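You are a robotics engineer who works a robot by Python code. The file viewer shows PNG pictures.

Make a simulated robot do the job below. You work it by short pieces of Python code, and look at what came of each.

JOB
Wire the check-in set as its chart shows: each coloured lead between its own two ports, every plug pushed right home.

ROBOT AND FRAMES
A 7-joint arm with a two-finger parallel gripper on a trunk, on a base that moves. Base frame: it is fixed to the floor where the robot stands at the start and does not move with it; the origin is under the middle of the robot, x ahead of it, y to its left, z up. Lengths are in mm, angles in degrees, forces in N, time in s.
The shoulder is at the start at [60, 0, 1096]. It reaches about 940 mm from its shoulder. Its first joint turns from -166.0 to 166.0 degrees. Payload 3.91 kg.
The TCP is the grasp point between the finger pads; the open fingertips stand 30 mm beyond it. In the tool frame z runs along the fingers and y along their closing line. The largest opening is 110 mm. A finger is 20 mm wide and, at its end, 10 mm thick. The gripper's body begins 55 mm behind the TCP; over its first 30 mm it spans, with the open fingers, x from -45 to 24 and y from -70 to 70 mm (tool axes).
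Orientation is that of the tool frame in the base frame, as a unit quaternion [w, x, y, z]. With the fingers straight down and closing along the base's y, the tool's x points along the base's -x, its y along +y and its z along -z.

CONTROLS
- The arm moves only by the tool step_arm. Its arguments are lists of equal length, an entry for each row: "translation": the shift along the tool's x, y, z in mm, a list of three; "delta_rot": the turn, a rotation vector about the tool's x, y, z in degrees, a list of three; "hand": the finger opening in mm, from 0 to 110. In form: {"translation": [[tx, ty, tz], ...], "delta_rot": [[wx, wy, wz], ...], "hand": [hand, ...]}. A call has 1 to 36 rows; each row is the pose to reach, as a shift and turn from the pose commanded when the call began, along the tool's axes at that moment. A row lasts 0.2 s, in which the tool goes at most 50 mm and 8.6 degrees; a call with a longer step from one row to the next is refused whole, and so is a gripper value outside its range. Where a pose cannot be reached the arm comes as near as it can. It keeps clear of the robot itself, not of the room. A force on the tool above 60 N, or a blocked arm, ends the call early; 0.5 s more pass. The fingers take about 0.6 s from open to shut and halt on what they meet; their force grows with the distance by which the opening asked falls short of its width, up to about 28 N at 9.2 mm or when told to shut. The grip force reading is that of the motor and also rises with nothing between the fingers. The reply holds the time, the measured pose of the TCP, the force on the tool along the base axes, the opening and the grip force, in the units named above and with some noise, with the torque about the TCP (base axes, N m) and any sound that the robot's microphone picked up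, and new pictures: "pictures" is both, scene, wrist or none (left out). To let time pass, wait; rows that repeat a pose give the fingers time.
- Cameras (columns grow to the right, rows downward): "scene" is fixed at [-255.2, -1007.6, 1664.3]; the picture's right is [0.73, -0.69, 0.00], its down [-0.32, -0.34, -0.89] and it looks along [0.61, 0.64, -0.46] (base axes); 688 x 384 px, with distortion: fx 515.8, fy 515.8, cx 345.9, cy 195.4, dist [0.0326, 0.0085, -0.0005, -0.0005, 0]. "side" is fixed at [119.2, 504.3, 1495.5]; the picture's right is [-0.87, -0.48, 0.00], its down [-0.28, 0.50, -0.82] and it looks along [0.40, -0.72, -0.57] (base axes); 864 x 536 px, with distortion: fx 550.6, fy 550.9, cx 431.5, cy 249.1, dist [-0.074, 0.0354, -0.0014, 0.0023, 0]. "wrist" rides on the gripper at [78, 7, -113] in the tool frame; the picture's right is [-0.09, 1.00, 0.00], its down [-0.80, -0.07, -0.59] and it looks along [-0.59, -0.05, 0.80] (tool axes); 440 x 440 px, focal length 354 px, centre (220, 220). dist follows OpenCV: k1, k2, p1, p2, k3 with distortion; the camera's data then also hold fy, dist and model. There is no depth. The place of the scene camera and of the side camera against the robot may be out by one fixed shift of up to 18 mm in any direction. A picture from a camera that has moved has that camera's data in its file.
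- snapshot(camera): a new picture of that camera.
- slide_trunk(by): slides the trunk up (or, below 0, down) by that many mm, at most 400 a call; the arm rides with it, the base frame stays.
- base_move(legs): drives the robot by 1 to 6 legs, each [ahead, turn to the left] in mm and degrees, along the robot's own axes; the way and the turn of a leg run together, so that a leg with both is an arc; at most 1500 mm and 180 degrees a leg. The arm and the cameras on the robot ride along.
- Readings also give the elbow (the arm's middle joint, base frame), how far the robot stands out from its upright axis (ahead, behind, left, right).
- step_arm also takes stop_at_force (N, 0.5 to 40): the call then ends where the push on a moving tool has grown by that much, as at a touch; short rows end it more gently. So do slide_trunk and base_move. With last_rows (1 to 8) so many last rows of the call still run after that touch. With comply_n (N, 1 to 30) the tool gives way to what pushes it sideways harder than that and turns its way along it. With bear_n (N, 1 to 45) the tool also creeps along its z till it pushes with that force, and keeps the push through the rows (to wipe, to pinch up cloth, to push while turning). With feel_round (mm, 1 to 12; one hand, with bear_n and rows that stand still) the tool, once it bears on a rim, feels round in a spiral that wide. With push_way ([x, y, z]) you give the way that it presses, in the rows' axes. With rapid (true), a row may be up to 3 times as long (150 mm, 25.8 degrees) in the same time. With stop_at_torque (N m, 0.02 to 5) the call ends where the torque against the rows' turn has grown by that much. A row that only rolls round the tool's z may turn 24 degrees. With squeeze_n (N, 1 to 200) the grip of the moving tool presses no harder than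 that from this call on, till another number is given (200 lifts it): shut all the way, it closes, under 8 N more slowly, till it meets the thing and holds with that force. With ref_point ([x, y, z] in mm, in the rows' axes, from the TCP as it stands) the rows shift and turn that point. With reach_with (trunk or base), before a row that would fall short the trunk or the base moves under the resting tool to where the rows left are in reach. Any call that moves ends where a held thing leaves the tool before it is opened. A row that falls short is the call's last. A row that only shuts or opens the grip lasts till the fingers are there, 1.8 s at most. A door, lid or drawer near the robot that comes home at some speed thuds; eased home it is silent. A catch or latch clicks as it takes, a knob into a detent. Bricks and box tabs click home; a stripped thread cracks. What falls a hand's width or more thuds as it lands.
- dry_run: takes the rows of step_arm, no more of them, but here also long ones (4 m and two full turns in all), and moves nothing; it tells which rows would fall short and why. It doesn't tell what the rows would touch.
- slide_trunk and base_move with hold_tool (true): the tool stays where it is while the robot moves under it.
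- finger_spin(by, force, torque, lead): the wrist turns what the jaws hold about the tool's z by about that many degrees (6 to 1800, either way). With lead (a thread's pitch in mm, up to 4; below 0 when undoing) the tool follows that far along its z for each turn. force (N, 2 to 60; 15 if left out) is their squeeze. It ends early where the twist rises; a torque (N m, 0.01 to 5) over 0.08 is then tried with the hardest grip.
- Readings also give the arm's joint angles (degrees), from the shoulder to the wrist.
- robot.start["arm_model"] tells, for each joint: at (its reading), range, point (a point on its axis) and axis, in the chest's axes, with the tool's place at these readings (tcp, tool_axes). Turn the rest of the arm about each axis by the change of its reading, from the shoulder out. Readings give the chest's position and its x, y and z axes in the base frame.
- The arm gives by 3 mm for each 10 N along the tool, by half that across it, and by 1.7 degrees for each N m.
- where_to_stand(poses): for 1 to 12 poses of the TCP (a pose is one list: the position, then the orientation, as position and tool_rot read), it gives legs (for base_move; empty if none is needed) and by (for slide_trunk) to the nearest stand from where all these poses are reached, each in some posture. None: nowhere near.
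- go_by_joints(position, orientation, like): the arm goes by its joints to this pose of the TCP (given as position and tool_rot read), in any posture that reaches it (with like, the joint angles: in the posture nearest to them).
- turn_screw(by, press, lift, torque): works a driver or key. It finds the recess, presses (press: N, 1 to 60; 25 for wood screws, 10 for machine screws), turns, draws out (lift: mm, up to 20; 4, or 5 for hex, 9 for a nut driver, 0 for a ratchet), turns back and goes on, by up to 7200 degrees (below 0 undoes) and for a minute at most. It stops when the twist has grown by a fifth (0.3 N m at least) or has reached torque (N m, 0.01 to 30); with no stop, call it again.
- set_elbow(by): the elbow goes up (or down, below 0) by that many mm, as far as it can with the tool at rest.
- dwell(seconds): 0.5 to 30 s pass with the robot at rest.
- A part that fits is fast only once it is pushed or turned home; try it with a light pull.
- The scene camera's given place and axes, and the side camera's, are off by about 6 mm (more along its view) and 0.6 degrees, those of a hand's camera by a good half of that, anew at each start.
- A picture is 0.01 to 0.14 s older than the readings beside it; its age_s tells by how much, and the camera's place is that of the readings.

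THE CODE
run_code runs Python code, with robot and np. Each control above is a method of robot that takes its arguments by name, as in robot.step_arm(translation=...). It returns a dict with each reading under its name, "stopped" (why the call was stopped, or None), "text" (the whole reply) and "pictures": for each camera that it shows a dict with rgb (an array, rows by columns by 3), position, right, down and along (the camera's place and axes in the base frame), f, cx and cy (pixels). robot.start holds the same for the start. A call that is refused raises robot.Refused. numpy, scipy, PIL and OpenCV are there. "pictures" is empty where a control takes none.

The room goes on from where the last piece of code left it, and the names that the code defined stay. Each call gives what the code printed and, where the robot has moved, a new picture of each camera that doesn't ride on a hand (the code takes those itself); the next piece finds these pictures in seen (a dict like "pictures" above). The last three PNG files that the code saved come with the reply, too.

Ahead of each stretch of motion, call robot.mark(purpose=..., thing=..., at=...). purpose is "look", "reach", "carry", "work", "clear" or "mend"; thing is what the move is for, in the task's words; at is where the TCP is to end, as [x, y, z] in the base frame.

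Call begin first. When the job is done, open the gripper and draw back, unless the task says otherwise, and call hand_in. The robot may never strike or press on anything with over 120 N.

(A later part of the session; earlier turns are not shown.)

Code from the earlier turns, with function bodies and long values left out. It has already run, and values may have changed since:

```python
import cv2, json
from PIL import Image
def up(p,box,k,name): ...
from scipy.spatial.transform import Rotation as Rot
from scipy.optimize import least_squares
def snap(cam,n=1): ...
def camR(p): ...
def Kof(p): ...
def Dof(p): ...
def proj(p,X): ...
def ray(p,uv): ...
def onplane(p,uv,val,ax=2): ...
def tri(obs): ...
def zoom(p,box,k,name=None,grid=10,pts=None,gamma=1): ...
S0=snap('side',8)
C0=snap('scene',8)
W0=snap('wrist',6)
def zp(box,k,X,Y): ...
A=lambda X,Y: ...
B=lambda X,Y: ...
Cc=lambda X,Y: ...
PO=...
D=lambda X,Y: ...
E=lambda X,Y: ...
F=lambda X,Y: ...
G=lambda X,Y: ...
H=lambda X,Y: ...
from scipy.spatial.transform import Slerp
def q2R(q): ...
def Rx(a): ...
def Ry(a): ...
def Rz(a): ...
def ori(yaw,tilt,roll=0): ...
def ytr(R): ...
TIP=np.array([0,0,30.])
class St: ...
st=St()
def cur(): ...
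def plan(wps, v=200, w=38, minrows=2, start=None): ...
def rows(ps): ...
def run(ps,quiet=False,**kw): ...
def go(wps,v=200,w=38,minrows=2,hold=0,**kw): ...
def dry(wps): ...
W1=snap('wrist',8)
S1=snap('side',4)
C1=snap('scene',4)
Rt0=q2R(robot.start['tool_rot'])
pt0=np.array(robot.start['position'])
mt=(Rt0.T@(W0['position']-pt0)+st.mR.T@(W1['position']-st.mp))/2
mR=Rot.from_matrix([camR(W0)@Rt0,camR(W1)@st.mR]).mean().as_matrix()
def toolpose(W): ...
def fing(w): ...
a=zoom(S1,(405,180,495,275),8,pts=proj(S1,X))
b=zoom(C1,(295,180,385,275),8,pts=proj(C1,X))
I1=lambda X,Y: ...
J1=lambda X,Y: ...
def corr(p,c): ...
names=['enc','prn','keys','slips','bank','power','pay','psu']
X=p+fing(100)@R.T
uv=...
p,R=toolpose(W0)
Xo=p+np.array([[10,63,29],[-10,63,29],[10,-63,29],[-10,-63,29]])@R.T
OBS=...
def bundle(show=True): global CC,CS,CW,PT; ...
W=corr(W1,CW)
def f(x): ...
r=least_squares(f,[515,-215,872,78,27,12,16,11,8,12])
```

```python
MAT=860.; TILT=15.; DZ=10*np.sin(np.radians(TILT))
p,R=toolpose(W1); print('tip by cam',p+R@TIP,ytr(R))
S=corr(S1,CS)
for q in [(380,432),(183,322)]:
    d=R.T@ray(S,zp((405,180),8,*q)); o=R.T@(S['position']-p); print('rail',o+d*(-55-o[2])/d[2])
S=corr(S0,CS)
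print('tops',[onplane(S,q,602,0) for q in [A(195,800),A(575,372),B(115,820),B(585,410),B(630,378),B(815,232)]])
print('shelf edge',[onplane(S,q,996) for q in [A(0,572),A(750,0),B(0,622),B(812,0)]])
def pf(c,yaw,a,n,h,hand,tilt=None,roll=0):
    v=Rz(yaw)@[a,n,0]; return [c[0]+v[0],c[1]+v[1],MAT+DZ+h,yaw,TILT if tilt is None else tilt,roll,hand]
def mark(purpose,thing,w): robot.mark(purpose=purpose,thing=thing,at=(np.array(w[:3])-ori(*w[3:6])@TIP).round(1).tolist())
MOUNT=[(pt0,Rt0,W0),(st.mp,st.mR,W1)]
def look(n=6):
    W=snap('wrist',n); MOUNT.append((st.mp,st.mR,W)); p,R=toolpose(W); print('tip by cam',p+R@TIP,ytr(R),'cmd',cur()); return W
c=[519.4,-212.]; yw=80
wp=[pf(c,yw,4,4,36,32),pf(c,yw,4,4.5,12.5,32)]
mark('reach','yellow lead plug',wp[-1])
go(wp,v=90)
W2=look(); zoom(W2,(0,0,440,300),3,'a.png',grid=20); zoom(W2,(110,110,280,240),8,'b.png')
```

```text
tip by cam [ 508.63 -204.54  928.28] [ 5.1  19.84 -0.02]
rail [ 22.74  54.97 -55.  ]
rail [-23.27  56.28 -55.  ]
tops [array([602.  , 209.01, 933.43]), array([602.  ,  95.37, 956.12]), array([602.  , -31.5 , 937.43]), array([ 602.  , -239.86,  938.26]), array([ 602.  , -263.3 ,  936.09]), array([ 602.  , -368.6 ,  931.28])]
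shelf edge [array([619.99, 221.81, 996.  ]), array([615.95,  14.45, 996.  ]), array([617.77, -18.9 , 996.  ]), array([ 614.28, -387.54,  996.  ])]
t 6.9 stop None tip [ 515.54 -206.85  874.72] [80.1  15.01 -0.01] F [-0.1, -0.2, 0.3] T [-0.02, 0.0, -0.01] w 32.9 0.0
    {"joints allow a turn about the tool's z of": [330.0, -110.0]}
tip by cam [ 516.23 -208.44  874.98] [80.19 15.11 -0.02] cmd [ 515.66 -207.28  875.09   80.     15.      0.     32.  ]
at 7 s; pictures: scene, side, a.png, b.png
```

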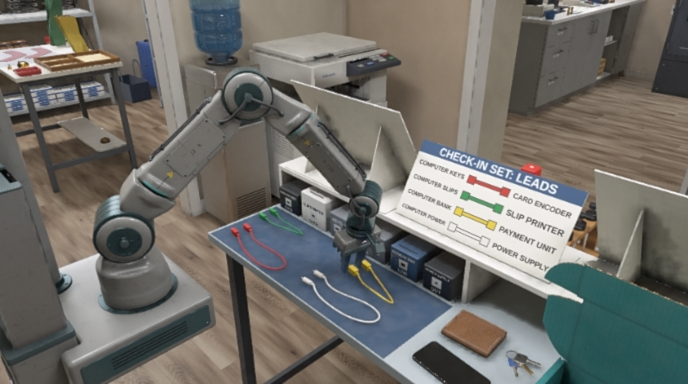

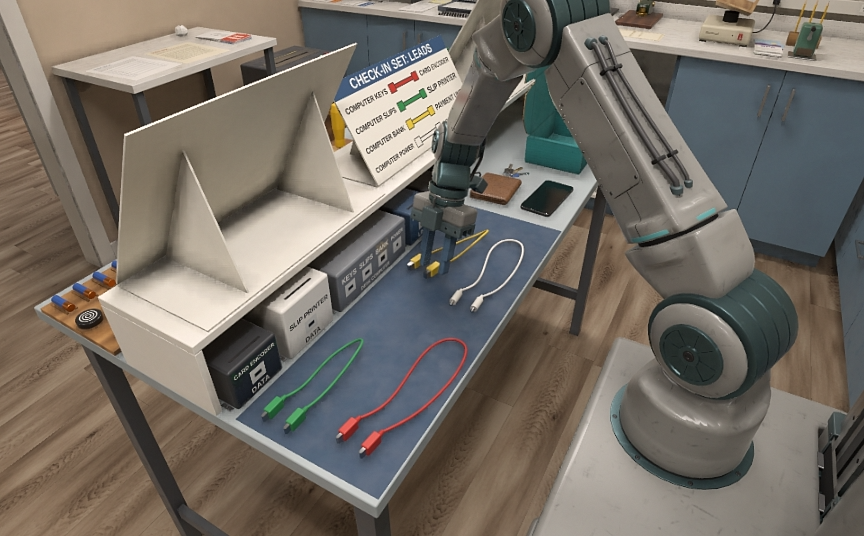

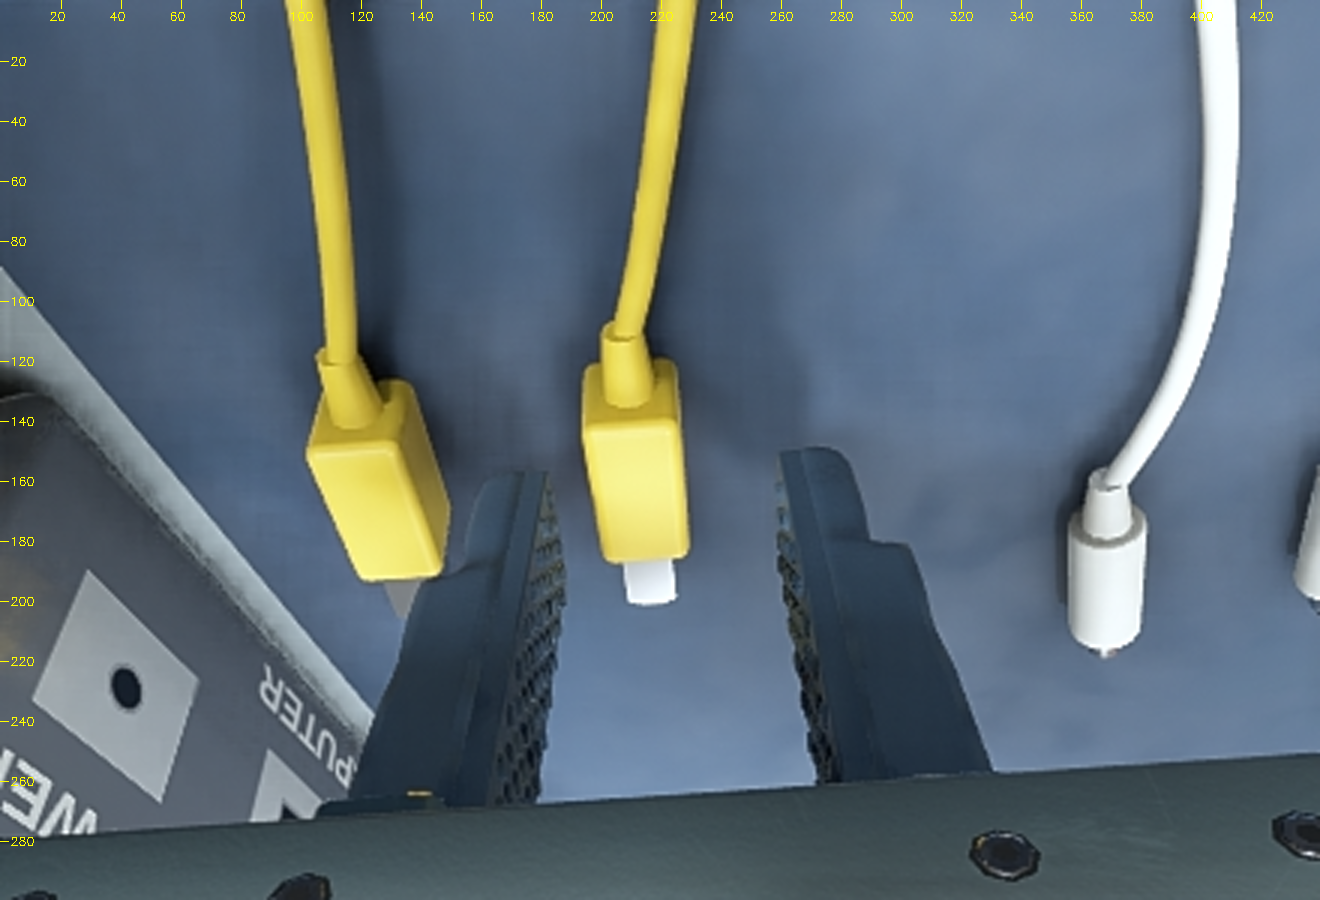

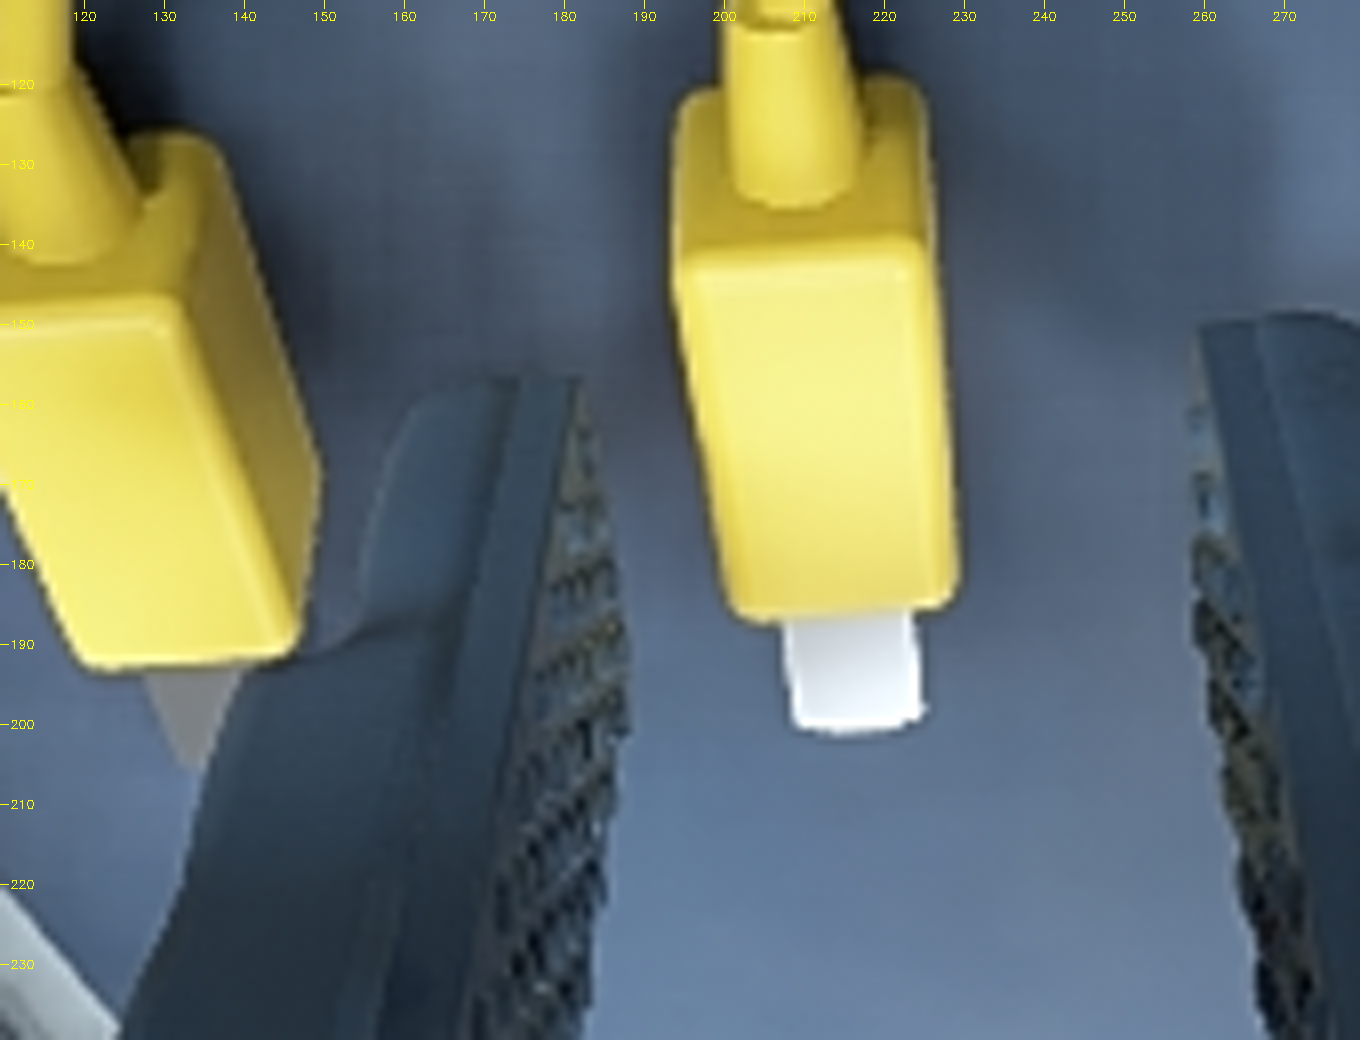

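```python
for p_,R_,W_ in MOUNT: print(R_.T@(W_['position']-p_))
mR=Rot.from_matrix([camR(W_)@R_ for p_,R_,W_ in MOUNT]).mean().as_matrix()
print([ (camR(W_).T@mR).T@(W_['position']-p_) for p_,R_,W_ in MOUNT])
mt=np.array([77.7,6.7,-112.8])
I2=lambda X,Y: zp((110,110),8,X,Y); Z3=lambda X,Y: zp((0,0),3,X,Y)
OBS=[o for o in OBS if not(o[0]=='w' and not isinstance(o[2],str))]
p,R=toolpose(W1); X=p+fing(100)@R.T
for x,uv in zip(X,[zp((60,140),9,450,205),zp((60,140),9,552,540),zp((310,125),9,947-720,172),zp((310,125),9,912-720,530)]): OBS.append(('w',W1,x,uv,1.5))
p,R=toolpose(W2); X=p+fing(33.5)@R.T
for x,uv in zip(X,[I2(583,375),I2(632,730),I2(1197,325),I2(1205,675)]): OBS.append(('w',W2,x,uv,1.5))
for k,a,b in [('y2a',(365,318),(928,236)),('y2b',(903,378),(961,606)),('y2c',(850,582),(727,627)),('y2d',(335,512),(669,256)),
  ('y1a',(293,858),(178,291)),('y1b',(763,905),(300,657)),('y1c',(722,1073),(78,675))]:
    OBS+=[('w',W1,k,I1(*a),.5),('w',W2,k,I2(*b),.5)]
OBS+=[('w',W2,'power',Z3(126,688),.4),('w',W2,'w1',Z3(1106,578),.8)]
bundle()
```

```text
[  76.59    5.25 -112.5 ]
[  77.4     7.71 -112.74]
[  78.59    5.38 -113.11]
[array([  76.68,    5.14, -112.44]), array([  77.44,    7.74, -112.71]), array([  78.45,    5.48, -113.2 ])]
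{'w': array([-2.01, -0.83, -2.66,  0.  , -0.16, -0.15]), 's': array([-4.53,  9.56, -3.63,  0.04,  0.13,  0.42]), 'c': array([-0.87,  1.66,  9.07, -0.19, -0.09, -0.43])} rms 0.7035593800414295 sd [0.42 0.45 0.63 0.11 0.11 0.17] [1.09 0.53 4.74 1.58 1.27 0.97 0.86 0.36 0.3  0.97 1.33]
enc [601.62 162.57 893.31]
prn [601.73  41.56 893.31]
keys [601.82 -64.   893.31]
slips [ 601.86 -114.29  893.31]
bank [ 601.9  -164.51  893.31]
power [ 601.95 -214.81  893.31]
pay [ 602.03 -311.14  893.31]
psu [ 602.12 -416.81  893.31]
chart [ 654.63 -234.61  996.14]
gusset [ 638.47 -135.71  997.09]
matcorner [ 596.98 -472.79  857.61]
tc [351.04 231.56 856.61]
w1 [ 446.94 -162.76  864.96]
w2 [ 406.25 -164.32  866.16]
y1 [ 559.15 -219.8   867.2 ]
y1a [ 551.13 -232.81  872.82]
y1b [ 556.2  -205.02  873.14]
y1c [ 569.76 -207.73  873.81]
y2 [ 519.65 -212.96  867.32]
y2a [ 511.52 -225.62  873.67]
y2b [ 516.23 -198.24  873.9 ]
y2c [ 530.23 -200.53  873.72]
y2d [ 524.97 -228.08  873.25]
at 7 s; pictures: none, as the robot has not moved
```

```python
MAT=858.; c=[520.2,-213.]; yw=80
def tiparc(c,yw,w,h,hand,sgn=1,a=4,end=102):
    r=np.hypot(w,h); a0=np.degrees(np.arctan2(h,w))
    return [pf(c,yw,a,sgn*(w/2-r*np.cos(np.radians(t))+hand/2+.3),r*np.sin(np.radians(t)),hand) for t in np.linspace(a0,end,4)]
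wp=tiparc(c,yw,13,11.5,32)
mark('work','yellow lead plug',wp[-1])
go(wp,v=22)
W3=look(); zoom(W3,(0,0,440,300),3,'a.png',grid=20); zoom(snap('side',3),(390,200,530,320),8,'b.png')
```

```text
t 8.5 stop None tip [ 495.78 -204.2   875.94] [80.16 15.11 -0.09] F [0.7, 0.3, -0.6] T [0.03, 0.02, -0.01] w 32.9 0.0
    {"joints allow a turn about the tool's z of": [340.0, -110.0]}
tip by cam [ 496.59 -204.77  876.22] [80.11 15.02 -0.02] cmd [ 494.89 -204.47  877.57   80.     15.      0.     32.  ]
at 9 s; pictures: scene, side, a.png, b.png
```

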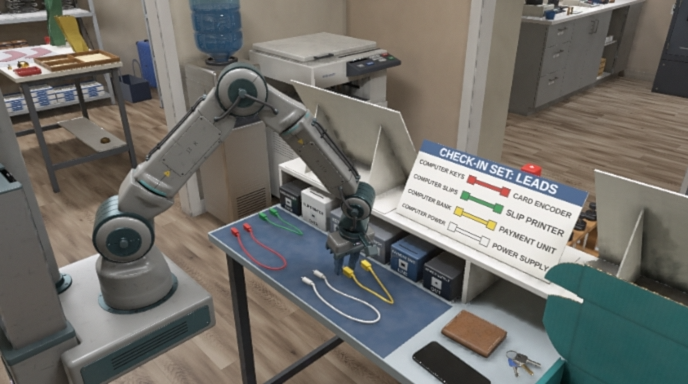

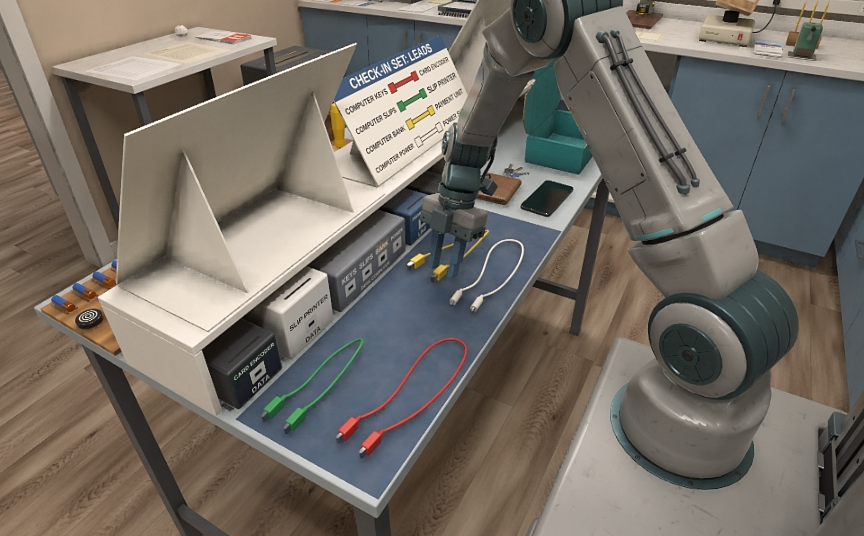

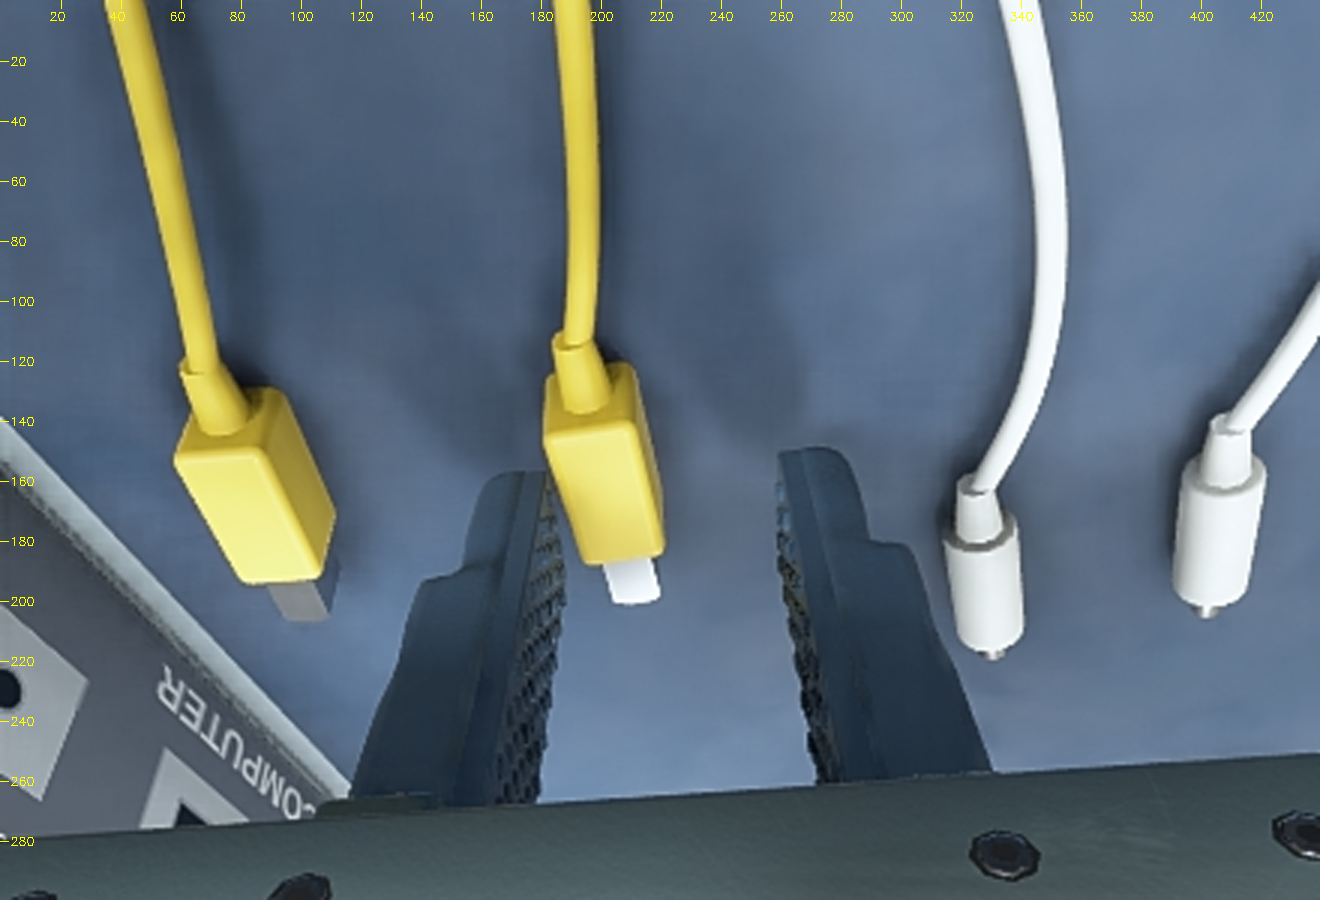

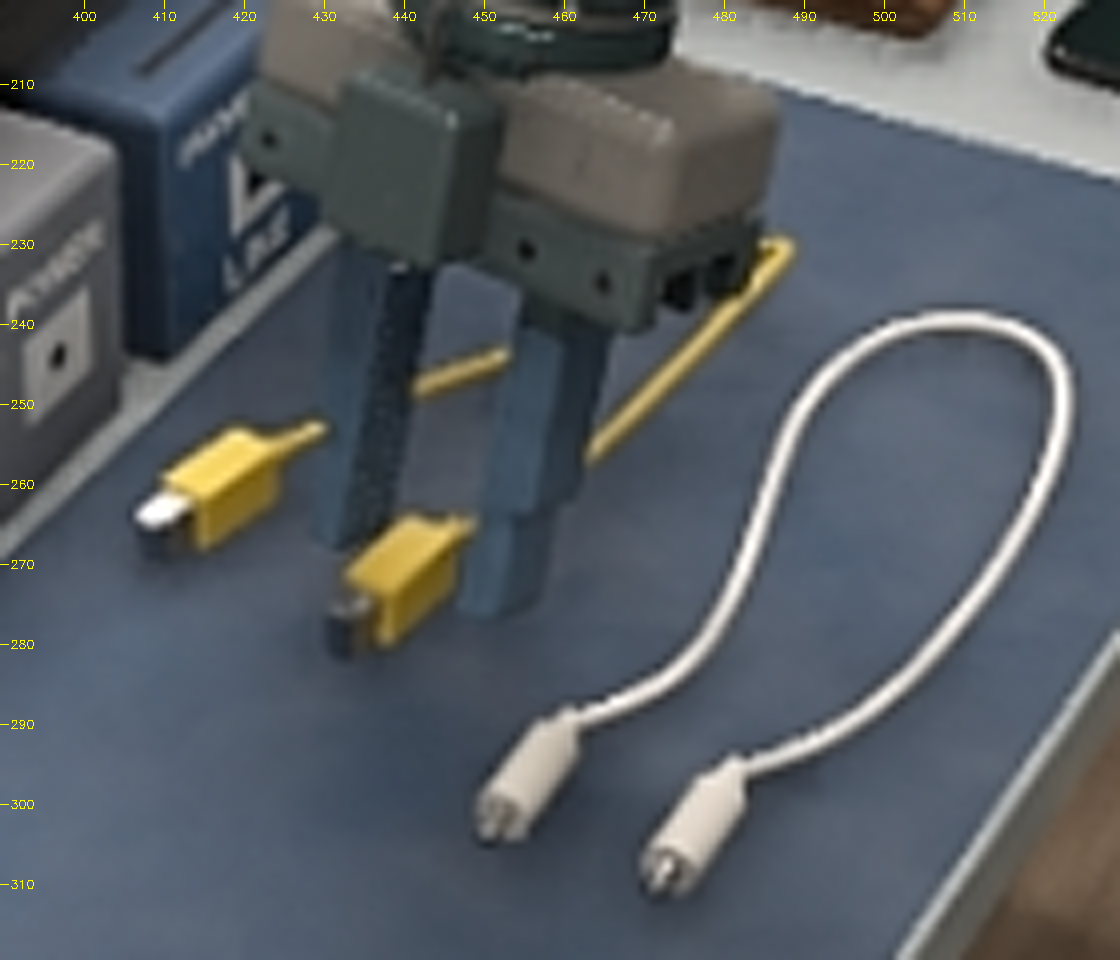

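```python
from scipy.ndimage import map_coordinates
from scipy.spatial import ConvexHull
DIM={'y':(28,16,13,12,12,8),'g':(28,16,10,12,12,4.5),'r':(28,16,10,12,12,4.5),'w':(30,13,13,10,5.5,5.5)} # length, broad, thin; tongue
def member(im,col):
    f=im.astype(np.float32); R,G,B=f[...,0],f[...,1],f[...,2]
    return {'y':(R+G)/2-B,'g':G-B,'r':R-B,'w':R}[col]
_i=np.arange(60)+.5; _ph=np.arccos(1-2*_i/60); _th=np.pi*(1+5**.5)*_i; SPH=np.vstack([np.c_[np.cos(_th)*np.sin(_ph),np.sin(_th)*np.sin(_ph),np.cos(_ph)],np.eye(3),-np.eye(3)])
def ring(x,r,n=24): t=np.arange(n)*2*np.pi/n; return np.c_[np.full(n,x),r*np.cos(t),r*np.sin(t)]
SG=np.array([[a,b,c_] for a in(-1,1) for b in(-1,1) for c_ in(-1,1)])
def bodypts(col,dim=None,rr=1.4):
    L,w,h=(dim or DIM[col])[:3]
    if col=='w': return np.vstack([ring(-L/2,w/2-.8),ring(-L/2+.8,w/2),ring(L/2-.8,w/2),ring(L/2,w/2-.8)])
    return np.vstack([s*(np.array([L,w,h])/2-rr)+rr*SPH[(SPH*s>=-.01).all(1)] for s in SG])
def conepts(col): L=DIM[col][0]; return np.vstack([ring(-L/2,4.2),ring(-L/2-11,3.4),ring(-L/2-22,5)])
def tonguepts(col):
    L,w,h,tl,tw,th=DIM[col]
    if col=='w': return np.vstack([ring(L/2,tw/2),ring(L/2+tl-1.2,tw/2),ring(L/2+tl,tw/2-1.2)])
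    return np.array([[x,a*(tw/2-d),b*(th/2-d)] for x,d in[(L/2,0),(L/2+tl-1.3,0),(L/2+tl,1.3)] for a in(-1,1) for b in(-1,1)])
def pj(W,X):
    Xc=(X-W['position'])@camR(W).T
    return Xc[:,:2]/Xc[:,2:]*W['f']+[W['cx'],W['cy']] if 'dist' not in W else proj(W,X)
def hull(uv): return uv[ConvexHull(uv).vertices]
def fingerpolys(Wraw,w):
    p,R=toolpose(Wraw); W=corr(Wraw,CW); out=[]
    for s in(-1,1):
        for (z0,z1,t) in[(5,30,10),(-55,5,16)]:
            X=np.array([[x,s*(w/2+y),z] for x in(-10,10) for y in(0,t) for z in(z0,z1)]); out.append(hull(pj(W,p+X@R.T)))
    return out
def fitplug(W,col,posef,x0,excl=(),prior=None,rngs=(10,6,3,2.5),dimf=None):
    M=cv2.GaussianBlur(member(W['rgb'],col),(0,0),.6); x=np.array(x0,float)
    for rng in rngs:
        c,R=posef(x); bp=bodypts(col,dimf(x) if dimf else None); Hh=hull(pj(W,c+bp@R.T)); ex=[hull(pj(W,c+conepts(col)@R.T))]+list(excl)
        Q=np.vstack([Hh,Hh[:1]]); sl=np.r_[0,np.cumsum(np.linalg.norm(np.diff(Q,axis=0),axis=1))]; P=[];N=[]
        for s in np.arange(0,sl[-1],1.5):
            i=np.searchsorted(sl,s,'right')-1; t=(Q[i+1]-Q[i])/(sl[i+1]-sl[i]); q=Q[i]+t*(s-sl[i]); n=np.array([t[1],-t[0]])
            if any(cv2.pointPolygonTest(e.astype(np.float32),(float(q[0]),float(q[1])),True)>-1 for e in ex): continue
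            d=np.arange(-rng-1,rng+1.01,.25); pr=map_coordinates(M,[q[1]+d*n[1],q[0]+d*n[0]],order=1,mode='nearest'); g=pr[:-8]-pr[8:]; j=g.argmax()
            if g[j]<12 or j in(0,len(g)-1): continue
            P.append(q+n*d[j+4]);N.append(n)
        P=np.array(P);N=np.array(N)
        def f(x):
            c,R=posef(x); uv=pj(W,c+(bodypts(col,dimf(x)) if dimf else bp)@R.T); r=(P*N).sum(1)-(N@uv.T).max(1)
            return np.r_[r,prior(x)] if prior else r
        r=least_squares(f,x,loss='cauchy' if rng<5 else 'soft_l1',f_scale=.7); x=r.x
    return x,float(np.median(np.abs(r.fun))),len(P)
def drawplug(W,col,c,R,name=None,k=8,half=60,extra=()):
    u=pj(W,c[None])[0]; Hh,Ww=W['rgb'].shape[:2]; x0=int(np.clip(u[0]-half,0,Ww-2*half)); y0=int(np.clip(u[1]-half,0,Hh-2*half))
    im=zoom(W,(x0,y0,x0+2*half,y0+2*half),k)
    for X in [c+bodypts(col)@R.T,c+tonguepts(col)@R.T]+list(extra):
        cv2.polylines(im,[((hull(pj(W,X))-[x0,y0]+.5)*k).astype(np.int32)],True,(255,0,255),1)
    if name: Image.fromarray(im).save(name)
    return im
def onmat(col):
    L,w,h=DIM[col][:3]
    def posef(x):  # x,y,yaw,roll (0: flat, 90: on edge)
        a=np.radians(x[3]); z=h/2 if col=='w' else abs(np.sin(a))*w/2+abs(np.cos(a))*h/2
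        return np.array([x[0],x[1],MAT+z]),Rz(x[2])@Rx(x[3])
    return posef
ims=[]
for Wr,x0 in[(W1,[520,-213,80]),(W2,[520,-213,80]),(W3,[506,-211,83]),(W1,[559,-220,80]),(W3,[559,-220,80])]:
    W=corr(Wr,CW); pf_=lambda x:(np.array([x[0],x[1],MAT+8]),Rz(x[2])@Rx(90))
    x,e,n=fitplug(W,'y',pf_,x0+[28,16,13],dimf=lambda x:tuple(x[3:]),prior=lambda x:(x[3:]-[28,16,13])*.3); print(x,e,n)
    ims.append(drawplug(W,'y',*pf_(x),k=4))
Image.fromarray(np.hstack(ims[:3])).save('a.png')
```

```text
[ 520.71 -212.81   82.06   27.89   15.48   14.68] 0.3102740549947356 97
[ 520.63 -212.95   80.33   27.62   16.48   13.72] 0.18532433959839523 110
[ 505.79 -209.77   86.19   26.83   17.41   13.37] 0.18871693436528858 107
[ 560.4  -219.86   85.61   28.15   15.68   14.13] 0.40956496728568936 84
[ 560.31 -220.61   85.33   26.42   18.07   12.91] 0.6106010515767135 107
at 9 s; pictures: a.png
```

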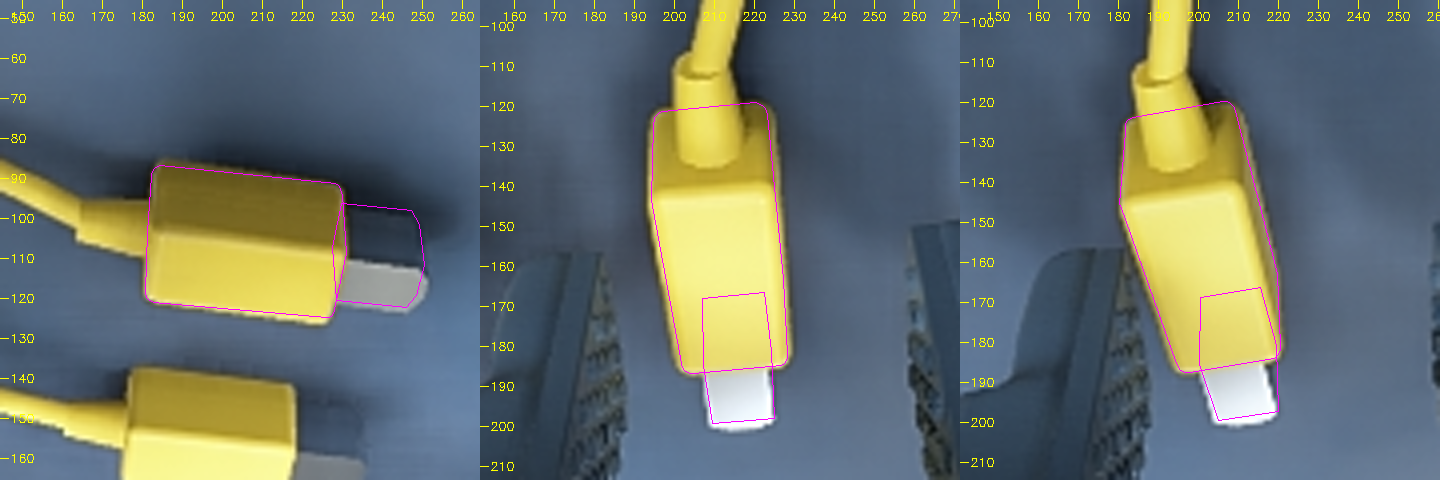

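```python
DIM['y']=(28,16,14,12,12,8)
c=[505.8,-209.8]; yw=85; HW=16.7
# finger on the -n side presses 5.5 mm from the -n top edge
n0=-7+5.5+HW
wp=[pf(c,yw,5,n0-4,19.5,32),pf(c,yw,5,n0+.5,18.5,32),pf(c,yw,5,n0+.5,13,32)]
mark('work','yellow lead plug',wp[-1])
r=go(wp,v=14,stop_at_force=3)
print(r['text'])
W4=look(); zoom(W4,(120,80,320,240),6,'a.png',grid=20)
```

```text
t 10.1 stop stopped in row 5: the force on the tool changed by as much as was asked; the commanded pose now lies on the row's line, as far along as the tool got tip [ 491.83 -203.56  879.85] [84.84 15.21 -0.05] F [1.0, 0.2, 0.7] T [-0.03, -0.03, -0.01] w 32.9 0.0
    {"joints allow a turn about the tool's z of": [340.0, -110.0], 'stopped in row 5': "the force on the tool changed by as much as was asked; the commanded pose now lies on the row's line, as far along as the tool got"}
time: 10.1
position: [491.1, -211.4, 908.8]
tool_rot: [0.098, -0.669, 0.732, 0.089]
ft_force: [1.0, 0.2, 0.7]
torque: [-0.03, -0.03, -0.01]
grip_width: 32.9
grip_force: 0.0
joint angles: [24.4, 39.1, -9.6, 105.7, 27.5, 46.2, -138.3]
elbow: [300.9, -116.9, 1364.0]
joints allow a turn about the tool's z of: [340.0, -110.0]
trunk travel left (down, up): [-541.0, 69.0]
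robot x, y, heading: [1.7, -4.1, 0.1]
stands out: [548.0, 250.0, 258.0, 344.0]
chest position: [-0.3, -0.5, 1096.7]
chest axes: [[1.0, 0.0, -0.0001], [0.0, 1.0, 0.0], [0.0001, 0.0, 1.0]]
stopped in row 5: the force on the tool changed by as much as was asked; the commanded pose now lies on the row's line, as far along as the tool got
tip by cam [ 494.78 -203.94  879.37] [84.94 15.04 -0.06] cmd [ 491.83 -203.56  879.85   84.84   15.21   -0.05   32.  ]
at 10 s; pictures: scene, side, a.png
```

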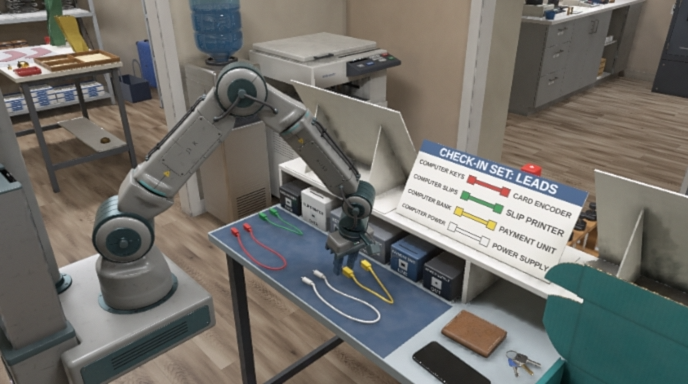

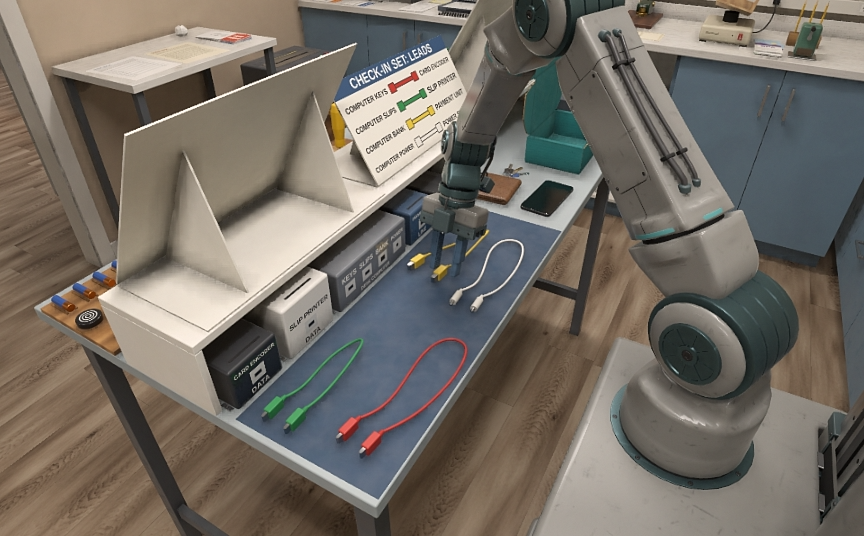

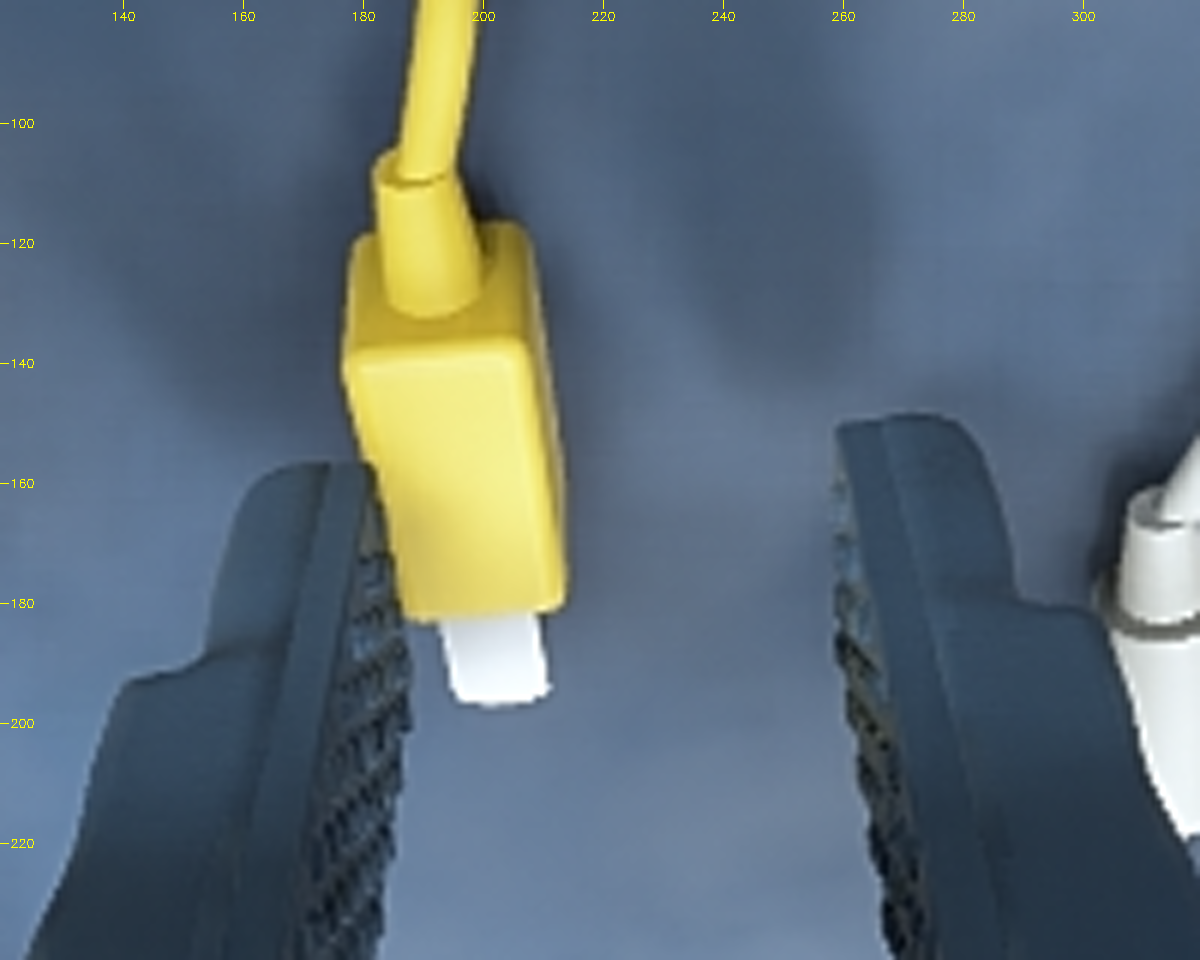

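```python
def truepose(): return toolpose(snap('wrist'))
def run(ps,quiet=False,**kw):
    p0,R0_=st.p.copy(),st.R.copy()
    r=robot.step_arm(**rows(ps),**kw); st.r=r; st.log.append(r)
    st.mp=np.array(r['position']); st.mR=q2R(r['tool_rot'])
    st.p,st.R,st.h=ps[-1]
    Wt=snap('wrist'); MOUNT.append((st.mp,st.mR,{k:v for k,v in Wt.items() if k!='rgb'})); tp,tR=toolpose(Wt); st.tp,st.tR=tp,tR
    if 'bear_n' in kw or 'comply_n' in kw or 'last_rows' in kw: st.p=tp.copy()
    elif r['stopped']:
        Q=[(p0,R0_)]+[x[:2] for x in ps]; best=None
        for (a,Ra),(b,Rb) in zip(Q[:-1],Q[1:]):
            t=np.clip((tp-a)@(b-a)/max((b-a)@(b-a),1e-9),0,1); q=a+t*(b-a); d=np.linalg.norm(q-tp)
            if best is None or d<best[0]: best=(d,q,Slerp([0,1],Rot.from_matrix([Ra,Rb]))(t).as_matrix())
        st.p,st.R=best[1:]
    if not quiet:
        print('t',r['time'],'stop',r['stopped'],'\n  tip',tp+tR@TIP,ytr(tR),'cmd',cur(),'F',r['ft_force'],'T',r['torque'],'w',r['grip_width'],r['grip_force'])
        ex={k:v for k,v in r.items() if k not in robot.start and not k.startswith(('joints allow','stopped in'))}
        if ex: print('   ',ex)
    return r
def look(n=6): return snap('wrist',n)
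st.R=ori(85,15); st.p=toolpose(W4)[0]
W=corr(W4,CW); print(fitplug(W,'y',onmat('y'),[505.8,-209.8,86,90],fingerpolys(W4,33)))
print(fitplug(corr(W3,CW),'y',onmat('y'),[505.8,-209.8,86,90],fingerpolys(W3,33)))
print(fitplug(corr(W2,CW),'y',onmat('y'),[520.6,-213,80,90],fingerpolys(W2,33)))
print(np.array([R_.T@(W_['position']-p_) for p_,R_,W_ in MOUNT]))
print(snap('wrist')['position'],W4['position'])
```

```text
(array([ 507.04, -208.34,   84.81,   89.75]), 0.23643880833247977, 88)
(array([ 505.85, -209.58,   85.25,   89.97]), 0.2701122364733237, 97)
(array([ 520.66, -212.89,   79.57,   90.43]), 0.2039001934786313, 110)
[[  76.59    5.25 -112.5 ]
 [  77.4     7.71 -112.74]
 [  78.59    5.38 -113.11]
 [  77.81    5.77 -113.3 ]
 [  77.53    3.56 -112.58]]
[ 478.1 -315.   997.1] [ 478.1 -315.   997.1]
at 10 s; pictures: none, as the robot has not moved
```

```python
for Wr in (W1,W2,W3,W4):
    print(fitplug(corr(Wr,CW),'y',lambda x:onmat('y')([*x,90]),[560.3,-220,85],fingerpolys(Wr,33) if Wr is not W1 else ()))
zoom(W4,(0,0,440,300),3,'a.png',grid=20)
```

```text
(array([ 560.55, -219.51,   90.23]), 0.8111086086772445, 79)
(array([ 560.27, -220.01,   83.04]), 0.7547556545633824, 102)
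(array([ 560.27, -220.41,   81.68]), 0.5130286848361152, 112)
(array([ 562.62, -219.47,   83.12]), 0.8660610868220004, 114)
at 10 s; pictures: a.png
```

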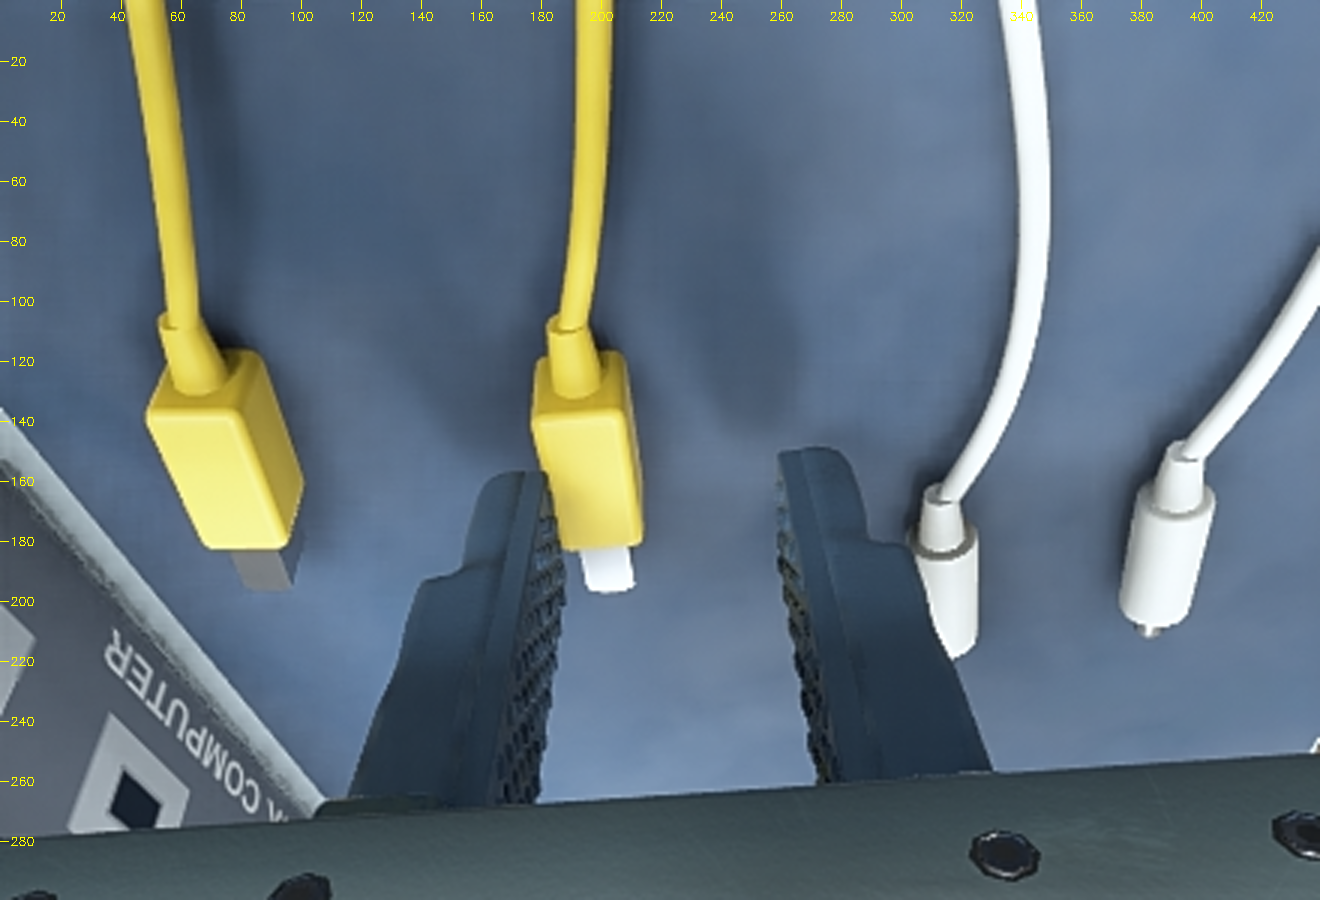

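```python
def run(ps,quiet=False,free=True,**kw):
    p0,R0_=st.p.copy(),st.R.copy()
    r=robot.step_arm(**rows(ps),**kw); st.r=r; st.log.append(r)
    st.mp=np.array(r['position']); st.mR=q2R(r['tool_rot'])
    st.p,st.R,st.h=ps[-1]
    Wt=snap('wrist'); MOUNT.append((st.mp,st.mR,{k:v for k,v in Wt.items() if k!='rgb'})); tp,tR=toolpose(Wt)
    tp=(tp+st.mp)/2; tR=Rot.from_matrix([tR,st.mR]).mean().as_matrix(); st.tp,st.tR=tp,tR; c0=cur()
    if r['stopped'] or 'bear_n' in kw or 'comply_n' in kw or 'last_rows' in kw:
        st.p=tp.copy()
        if np.degrees(Rot.from_matrix(st.R.T@tR).magnitude())>1.5 and not np.allclose(R0_,st.R,atol=.01): st.R=tR
    elif free:
        st.p=st.p+.4*(tp-st.p); st.R=st.R@Rot.from_rotvec(.2*Rot.from_matrix(st.R.T@tR).as_rotvec()).as_matrix()
    if not quiet:
        print('t',r['time'],'stop',r['stopped'],'\n  tip',tp+tR@TIP,ytr(tR),'cmd',c0,'F',r['ft_force'],'T',r['torque'],'w',r['grip_width'],r['grip_force'])
        ex={k:v for k,v in r.items() if k not in robot.start and not k.startswith(('joints allow','stopped in'))}
        if ex: print('   ',ex)
    return r
def setcam(W,p,R):
    W=dict(W); W['position']=p+R@mt; W['right'],W['down'],W['along']=mR@R.T; return W
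def look(n=6): return setcam(snap('wrist',n),st.p,st.R)
st.p=st.p-[1.5,.8,0]
c=[505.5,-209.1]; yw=85; n0=-7+5.5+HW
wp=[pf(c,yw,5,n0,17.5,32),pf(c,yw,5,n0+.3,14.7,32)]
mark('work','yellow lead plug',wp[-1])
r=go(wp,v=25,free=False)
W5=look(); zoom(W5,(120,80,320,240),6,'a.png',grid=20)
```

```text
t 10.9 stop None 
  tip [ 489.89 -203.72  878.78] [84.8  14.9  -0.69] cmd [ 490.49 -202.77  875.29   85.     15.      0.     32.  ] F [0.9, -0.7, 11.2] T [-0.1, -0.25, -0.02] w 33.3 0.8
at 11 s; pictures: scene, side, a.png
```

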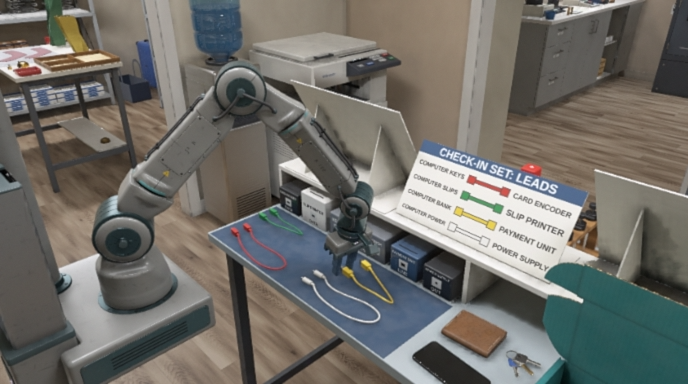

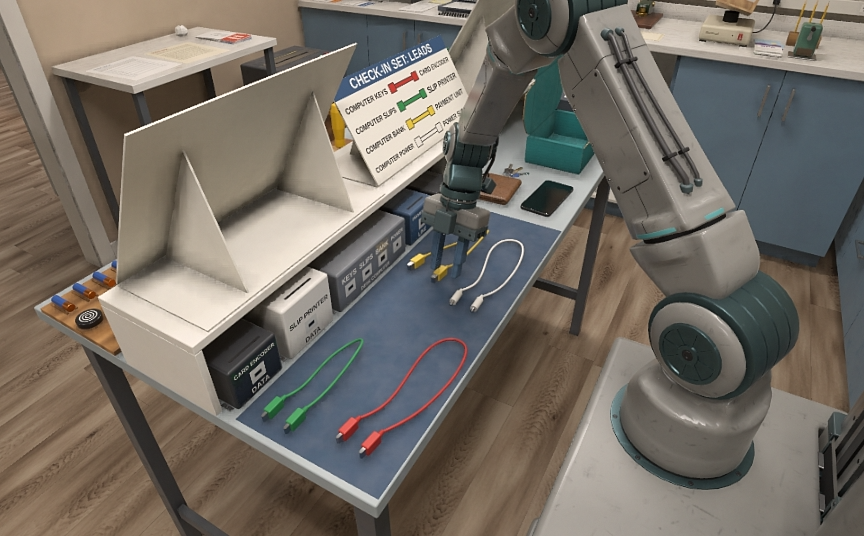

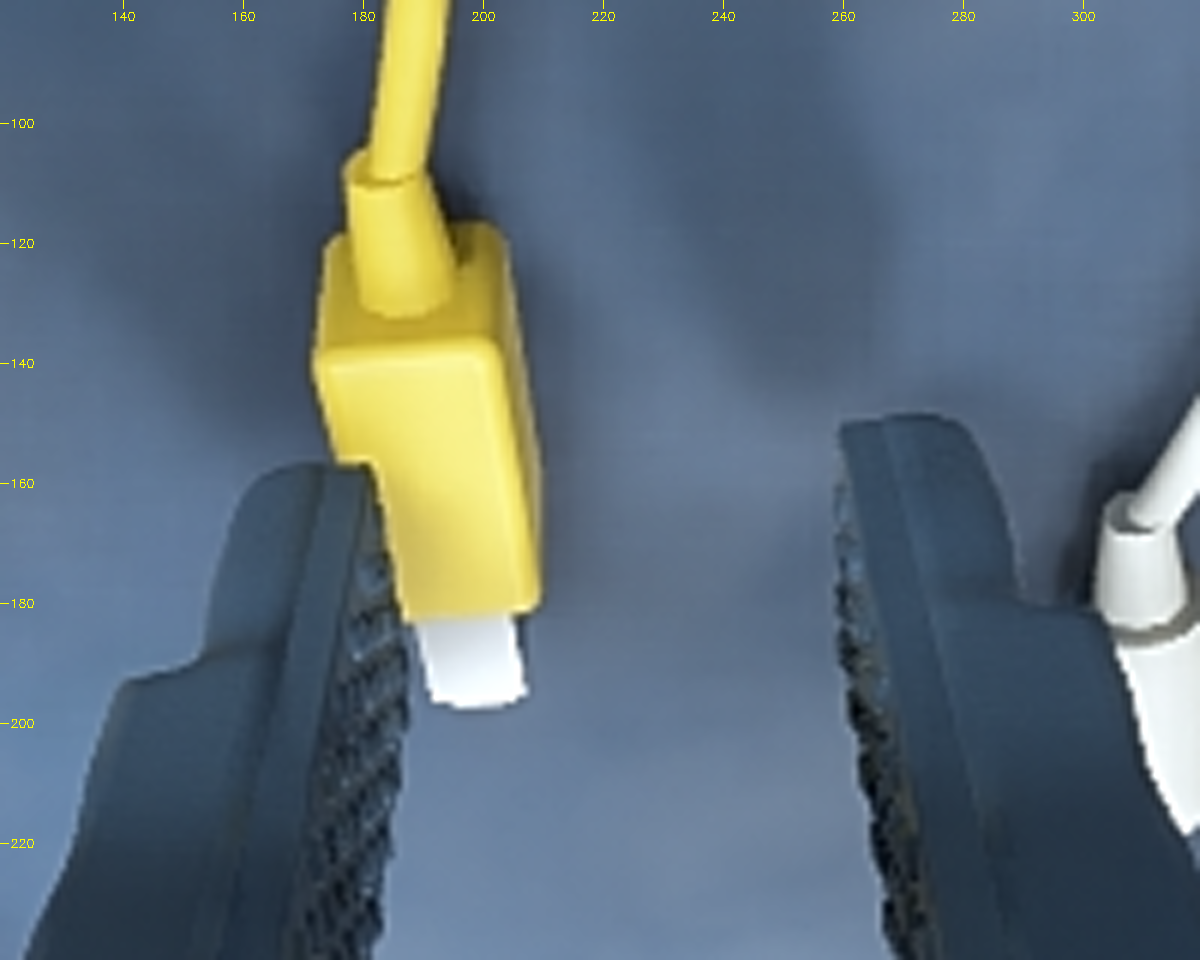

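```python
TOUCH=2.3
def pf(c,yaw,a,n,h,hand,tilt=None,roll=0):
    v=Rz(yaw)@[a,n,0]; return [c[0]+v[0],c[1]+v[1],MAT+TOUCH+DZ+h,yaw,TILT if tilt is None else tilt,roll,hand]
def rel(a=0,n=0,z=0,hand=None,base=None):
    w=(cur() if base is None else np.array(base,float)).copy(); w[:3]+=Rz(w[3])@[a,n,z]
    if hand is not None: w[6]=hand
    return w
b0=cur(); rr=16.3
wp=[rel(0,-(3+rr*np.sin(np.radians(t))),2+rr*np.cos(np.radians(t))-16,base=b0) for t in (5,20,35,48)]
mark('work','yellow lead plug',wp[-1])
r=go(wp,v=18,free=False)
W6=look(); zoom(W6,(120,80,320,240),6,'a.png',grid=20); zoom(snap('side',3),(390,200,530,320),8,'b.png')
```

```text
t 12.3 stop None 
  tip [ 503.66 -202.44  871.42] [84.93 15.09  0.01] cmd [ 505.55 -204.09  872.2    85.     15.      0.     32.  ] F [-0.1, -0.8, 0.5] T [-0.04, -0.01, 0.02] w 32.8 0.1
at 12 s; pictures: scene, side, a.png, b.png
```

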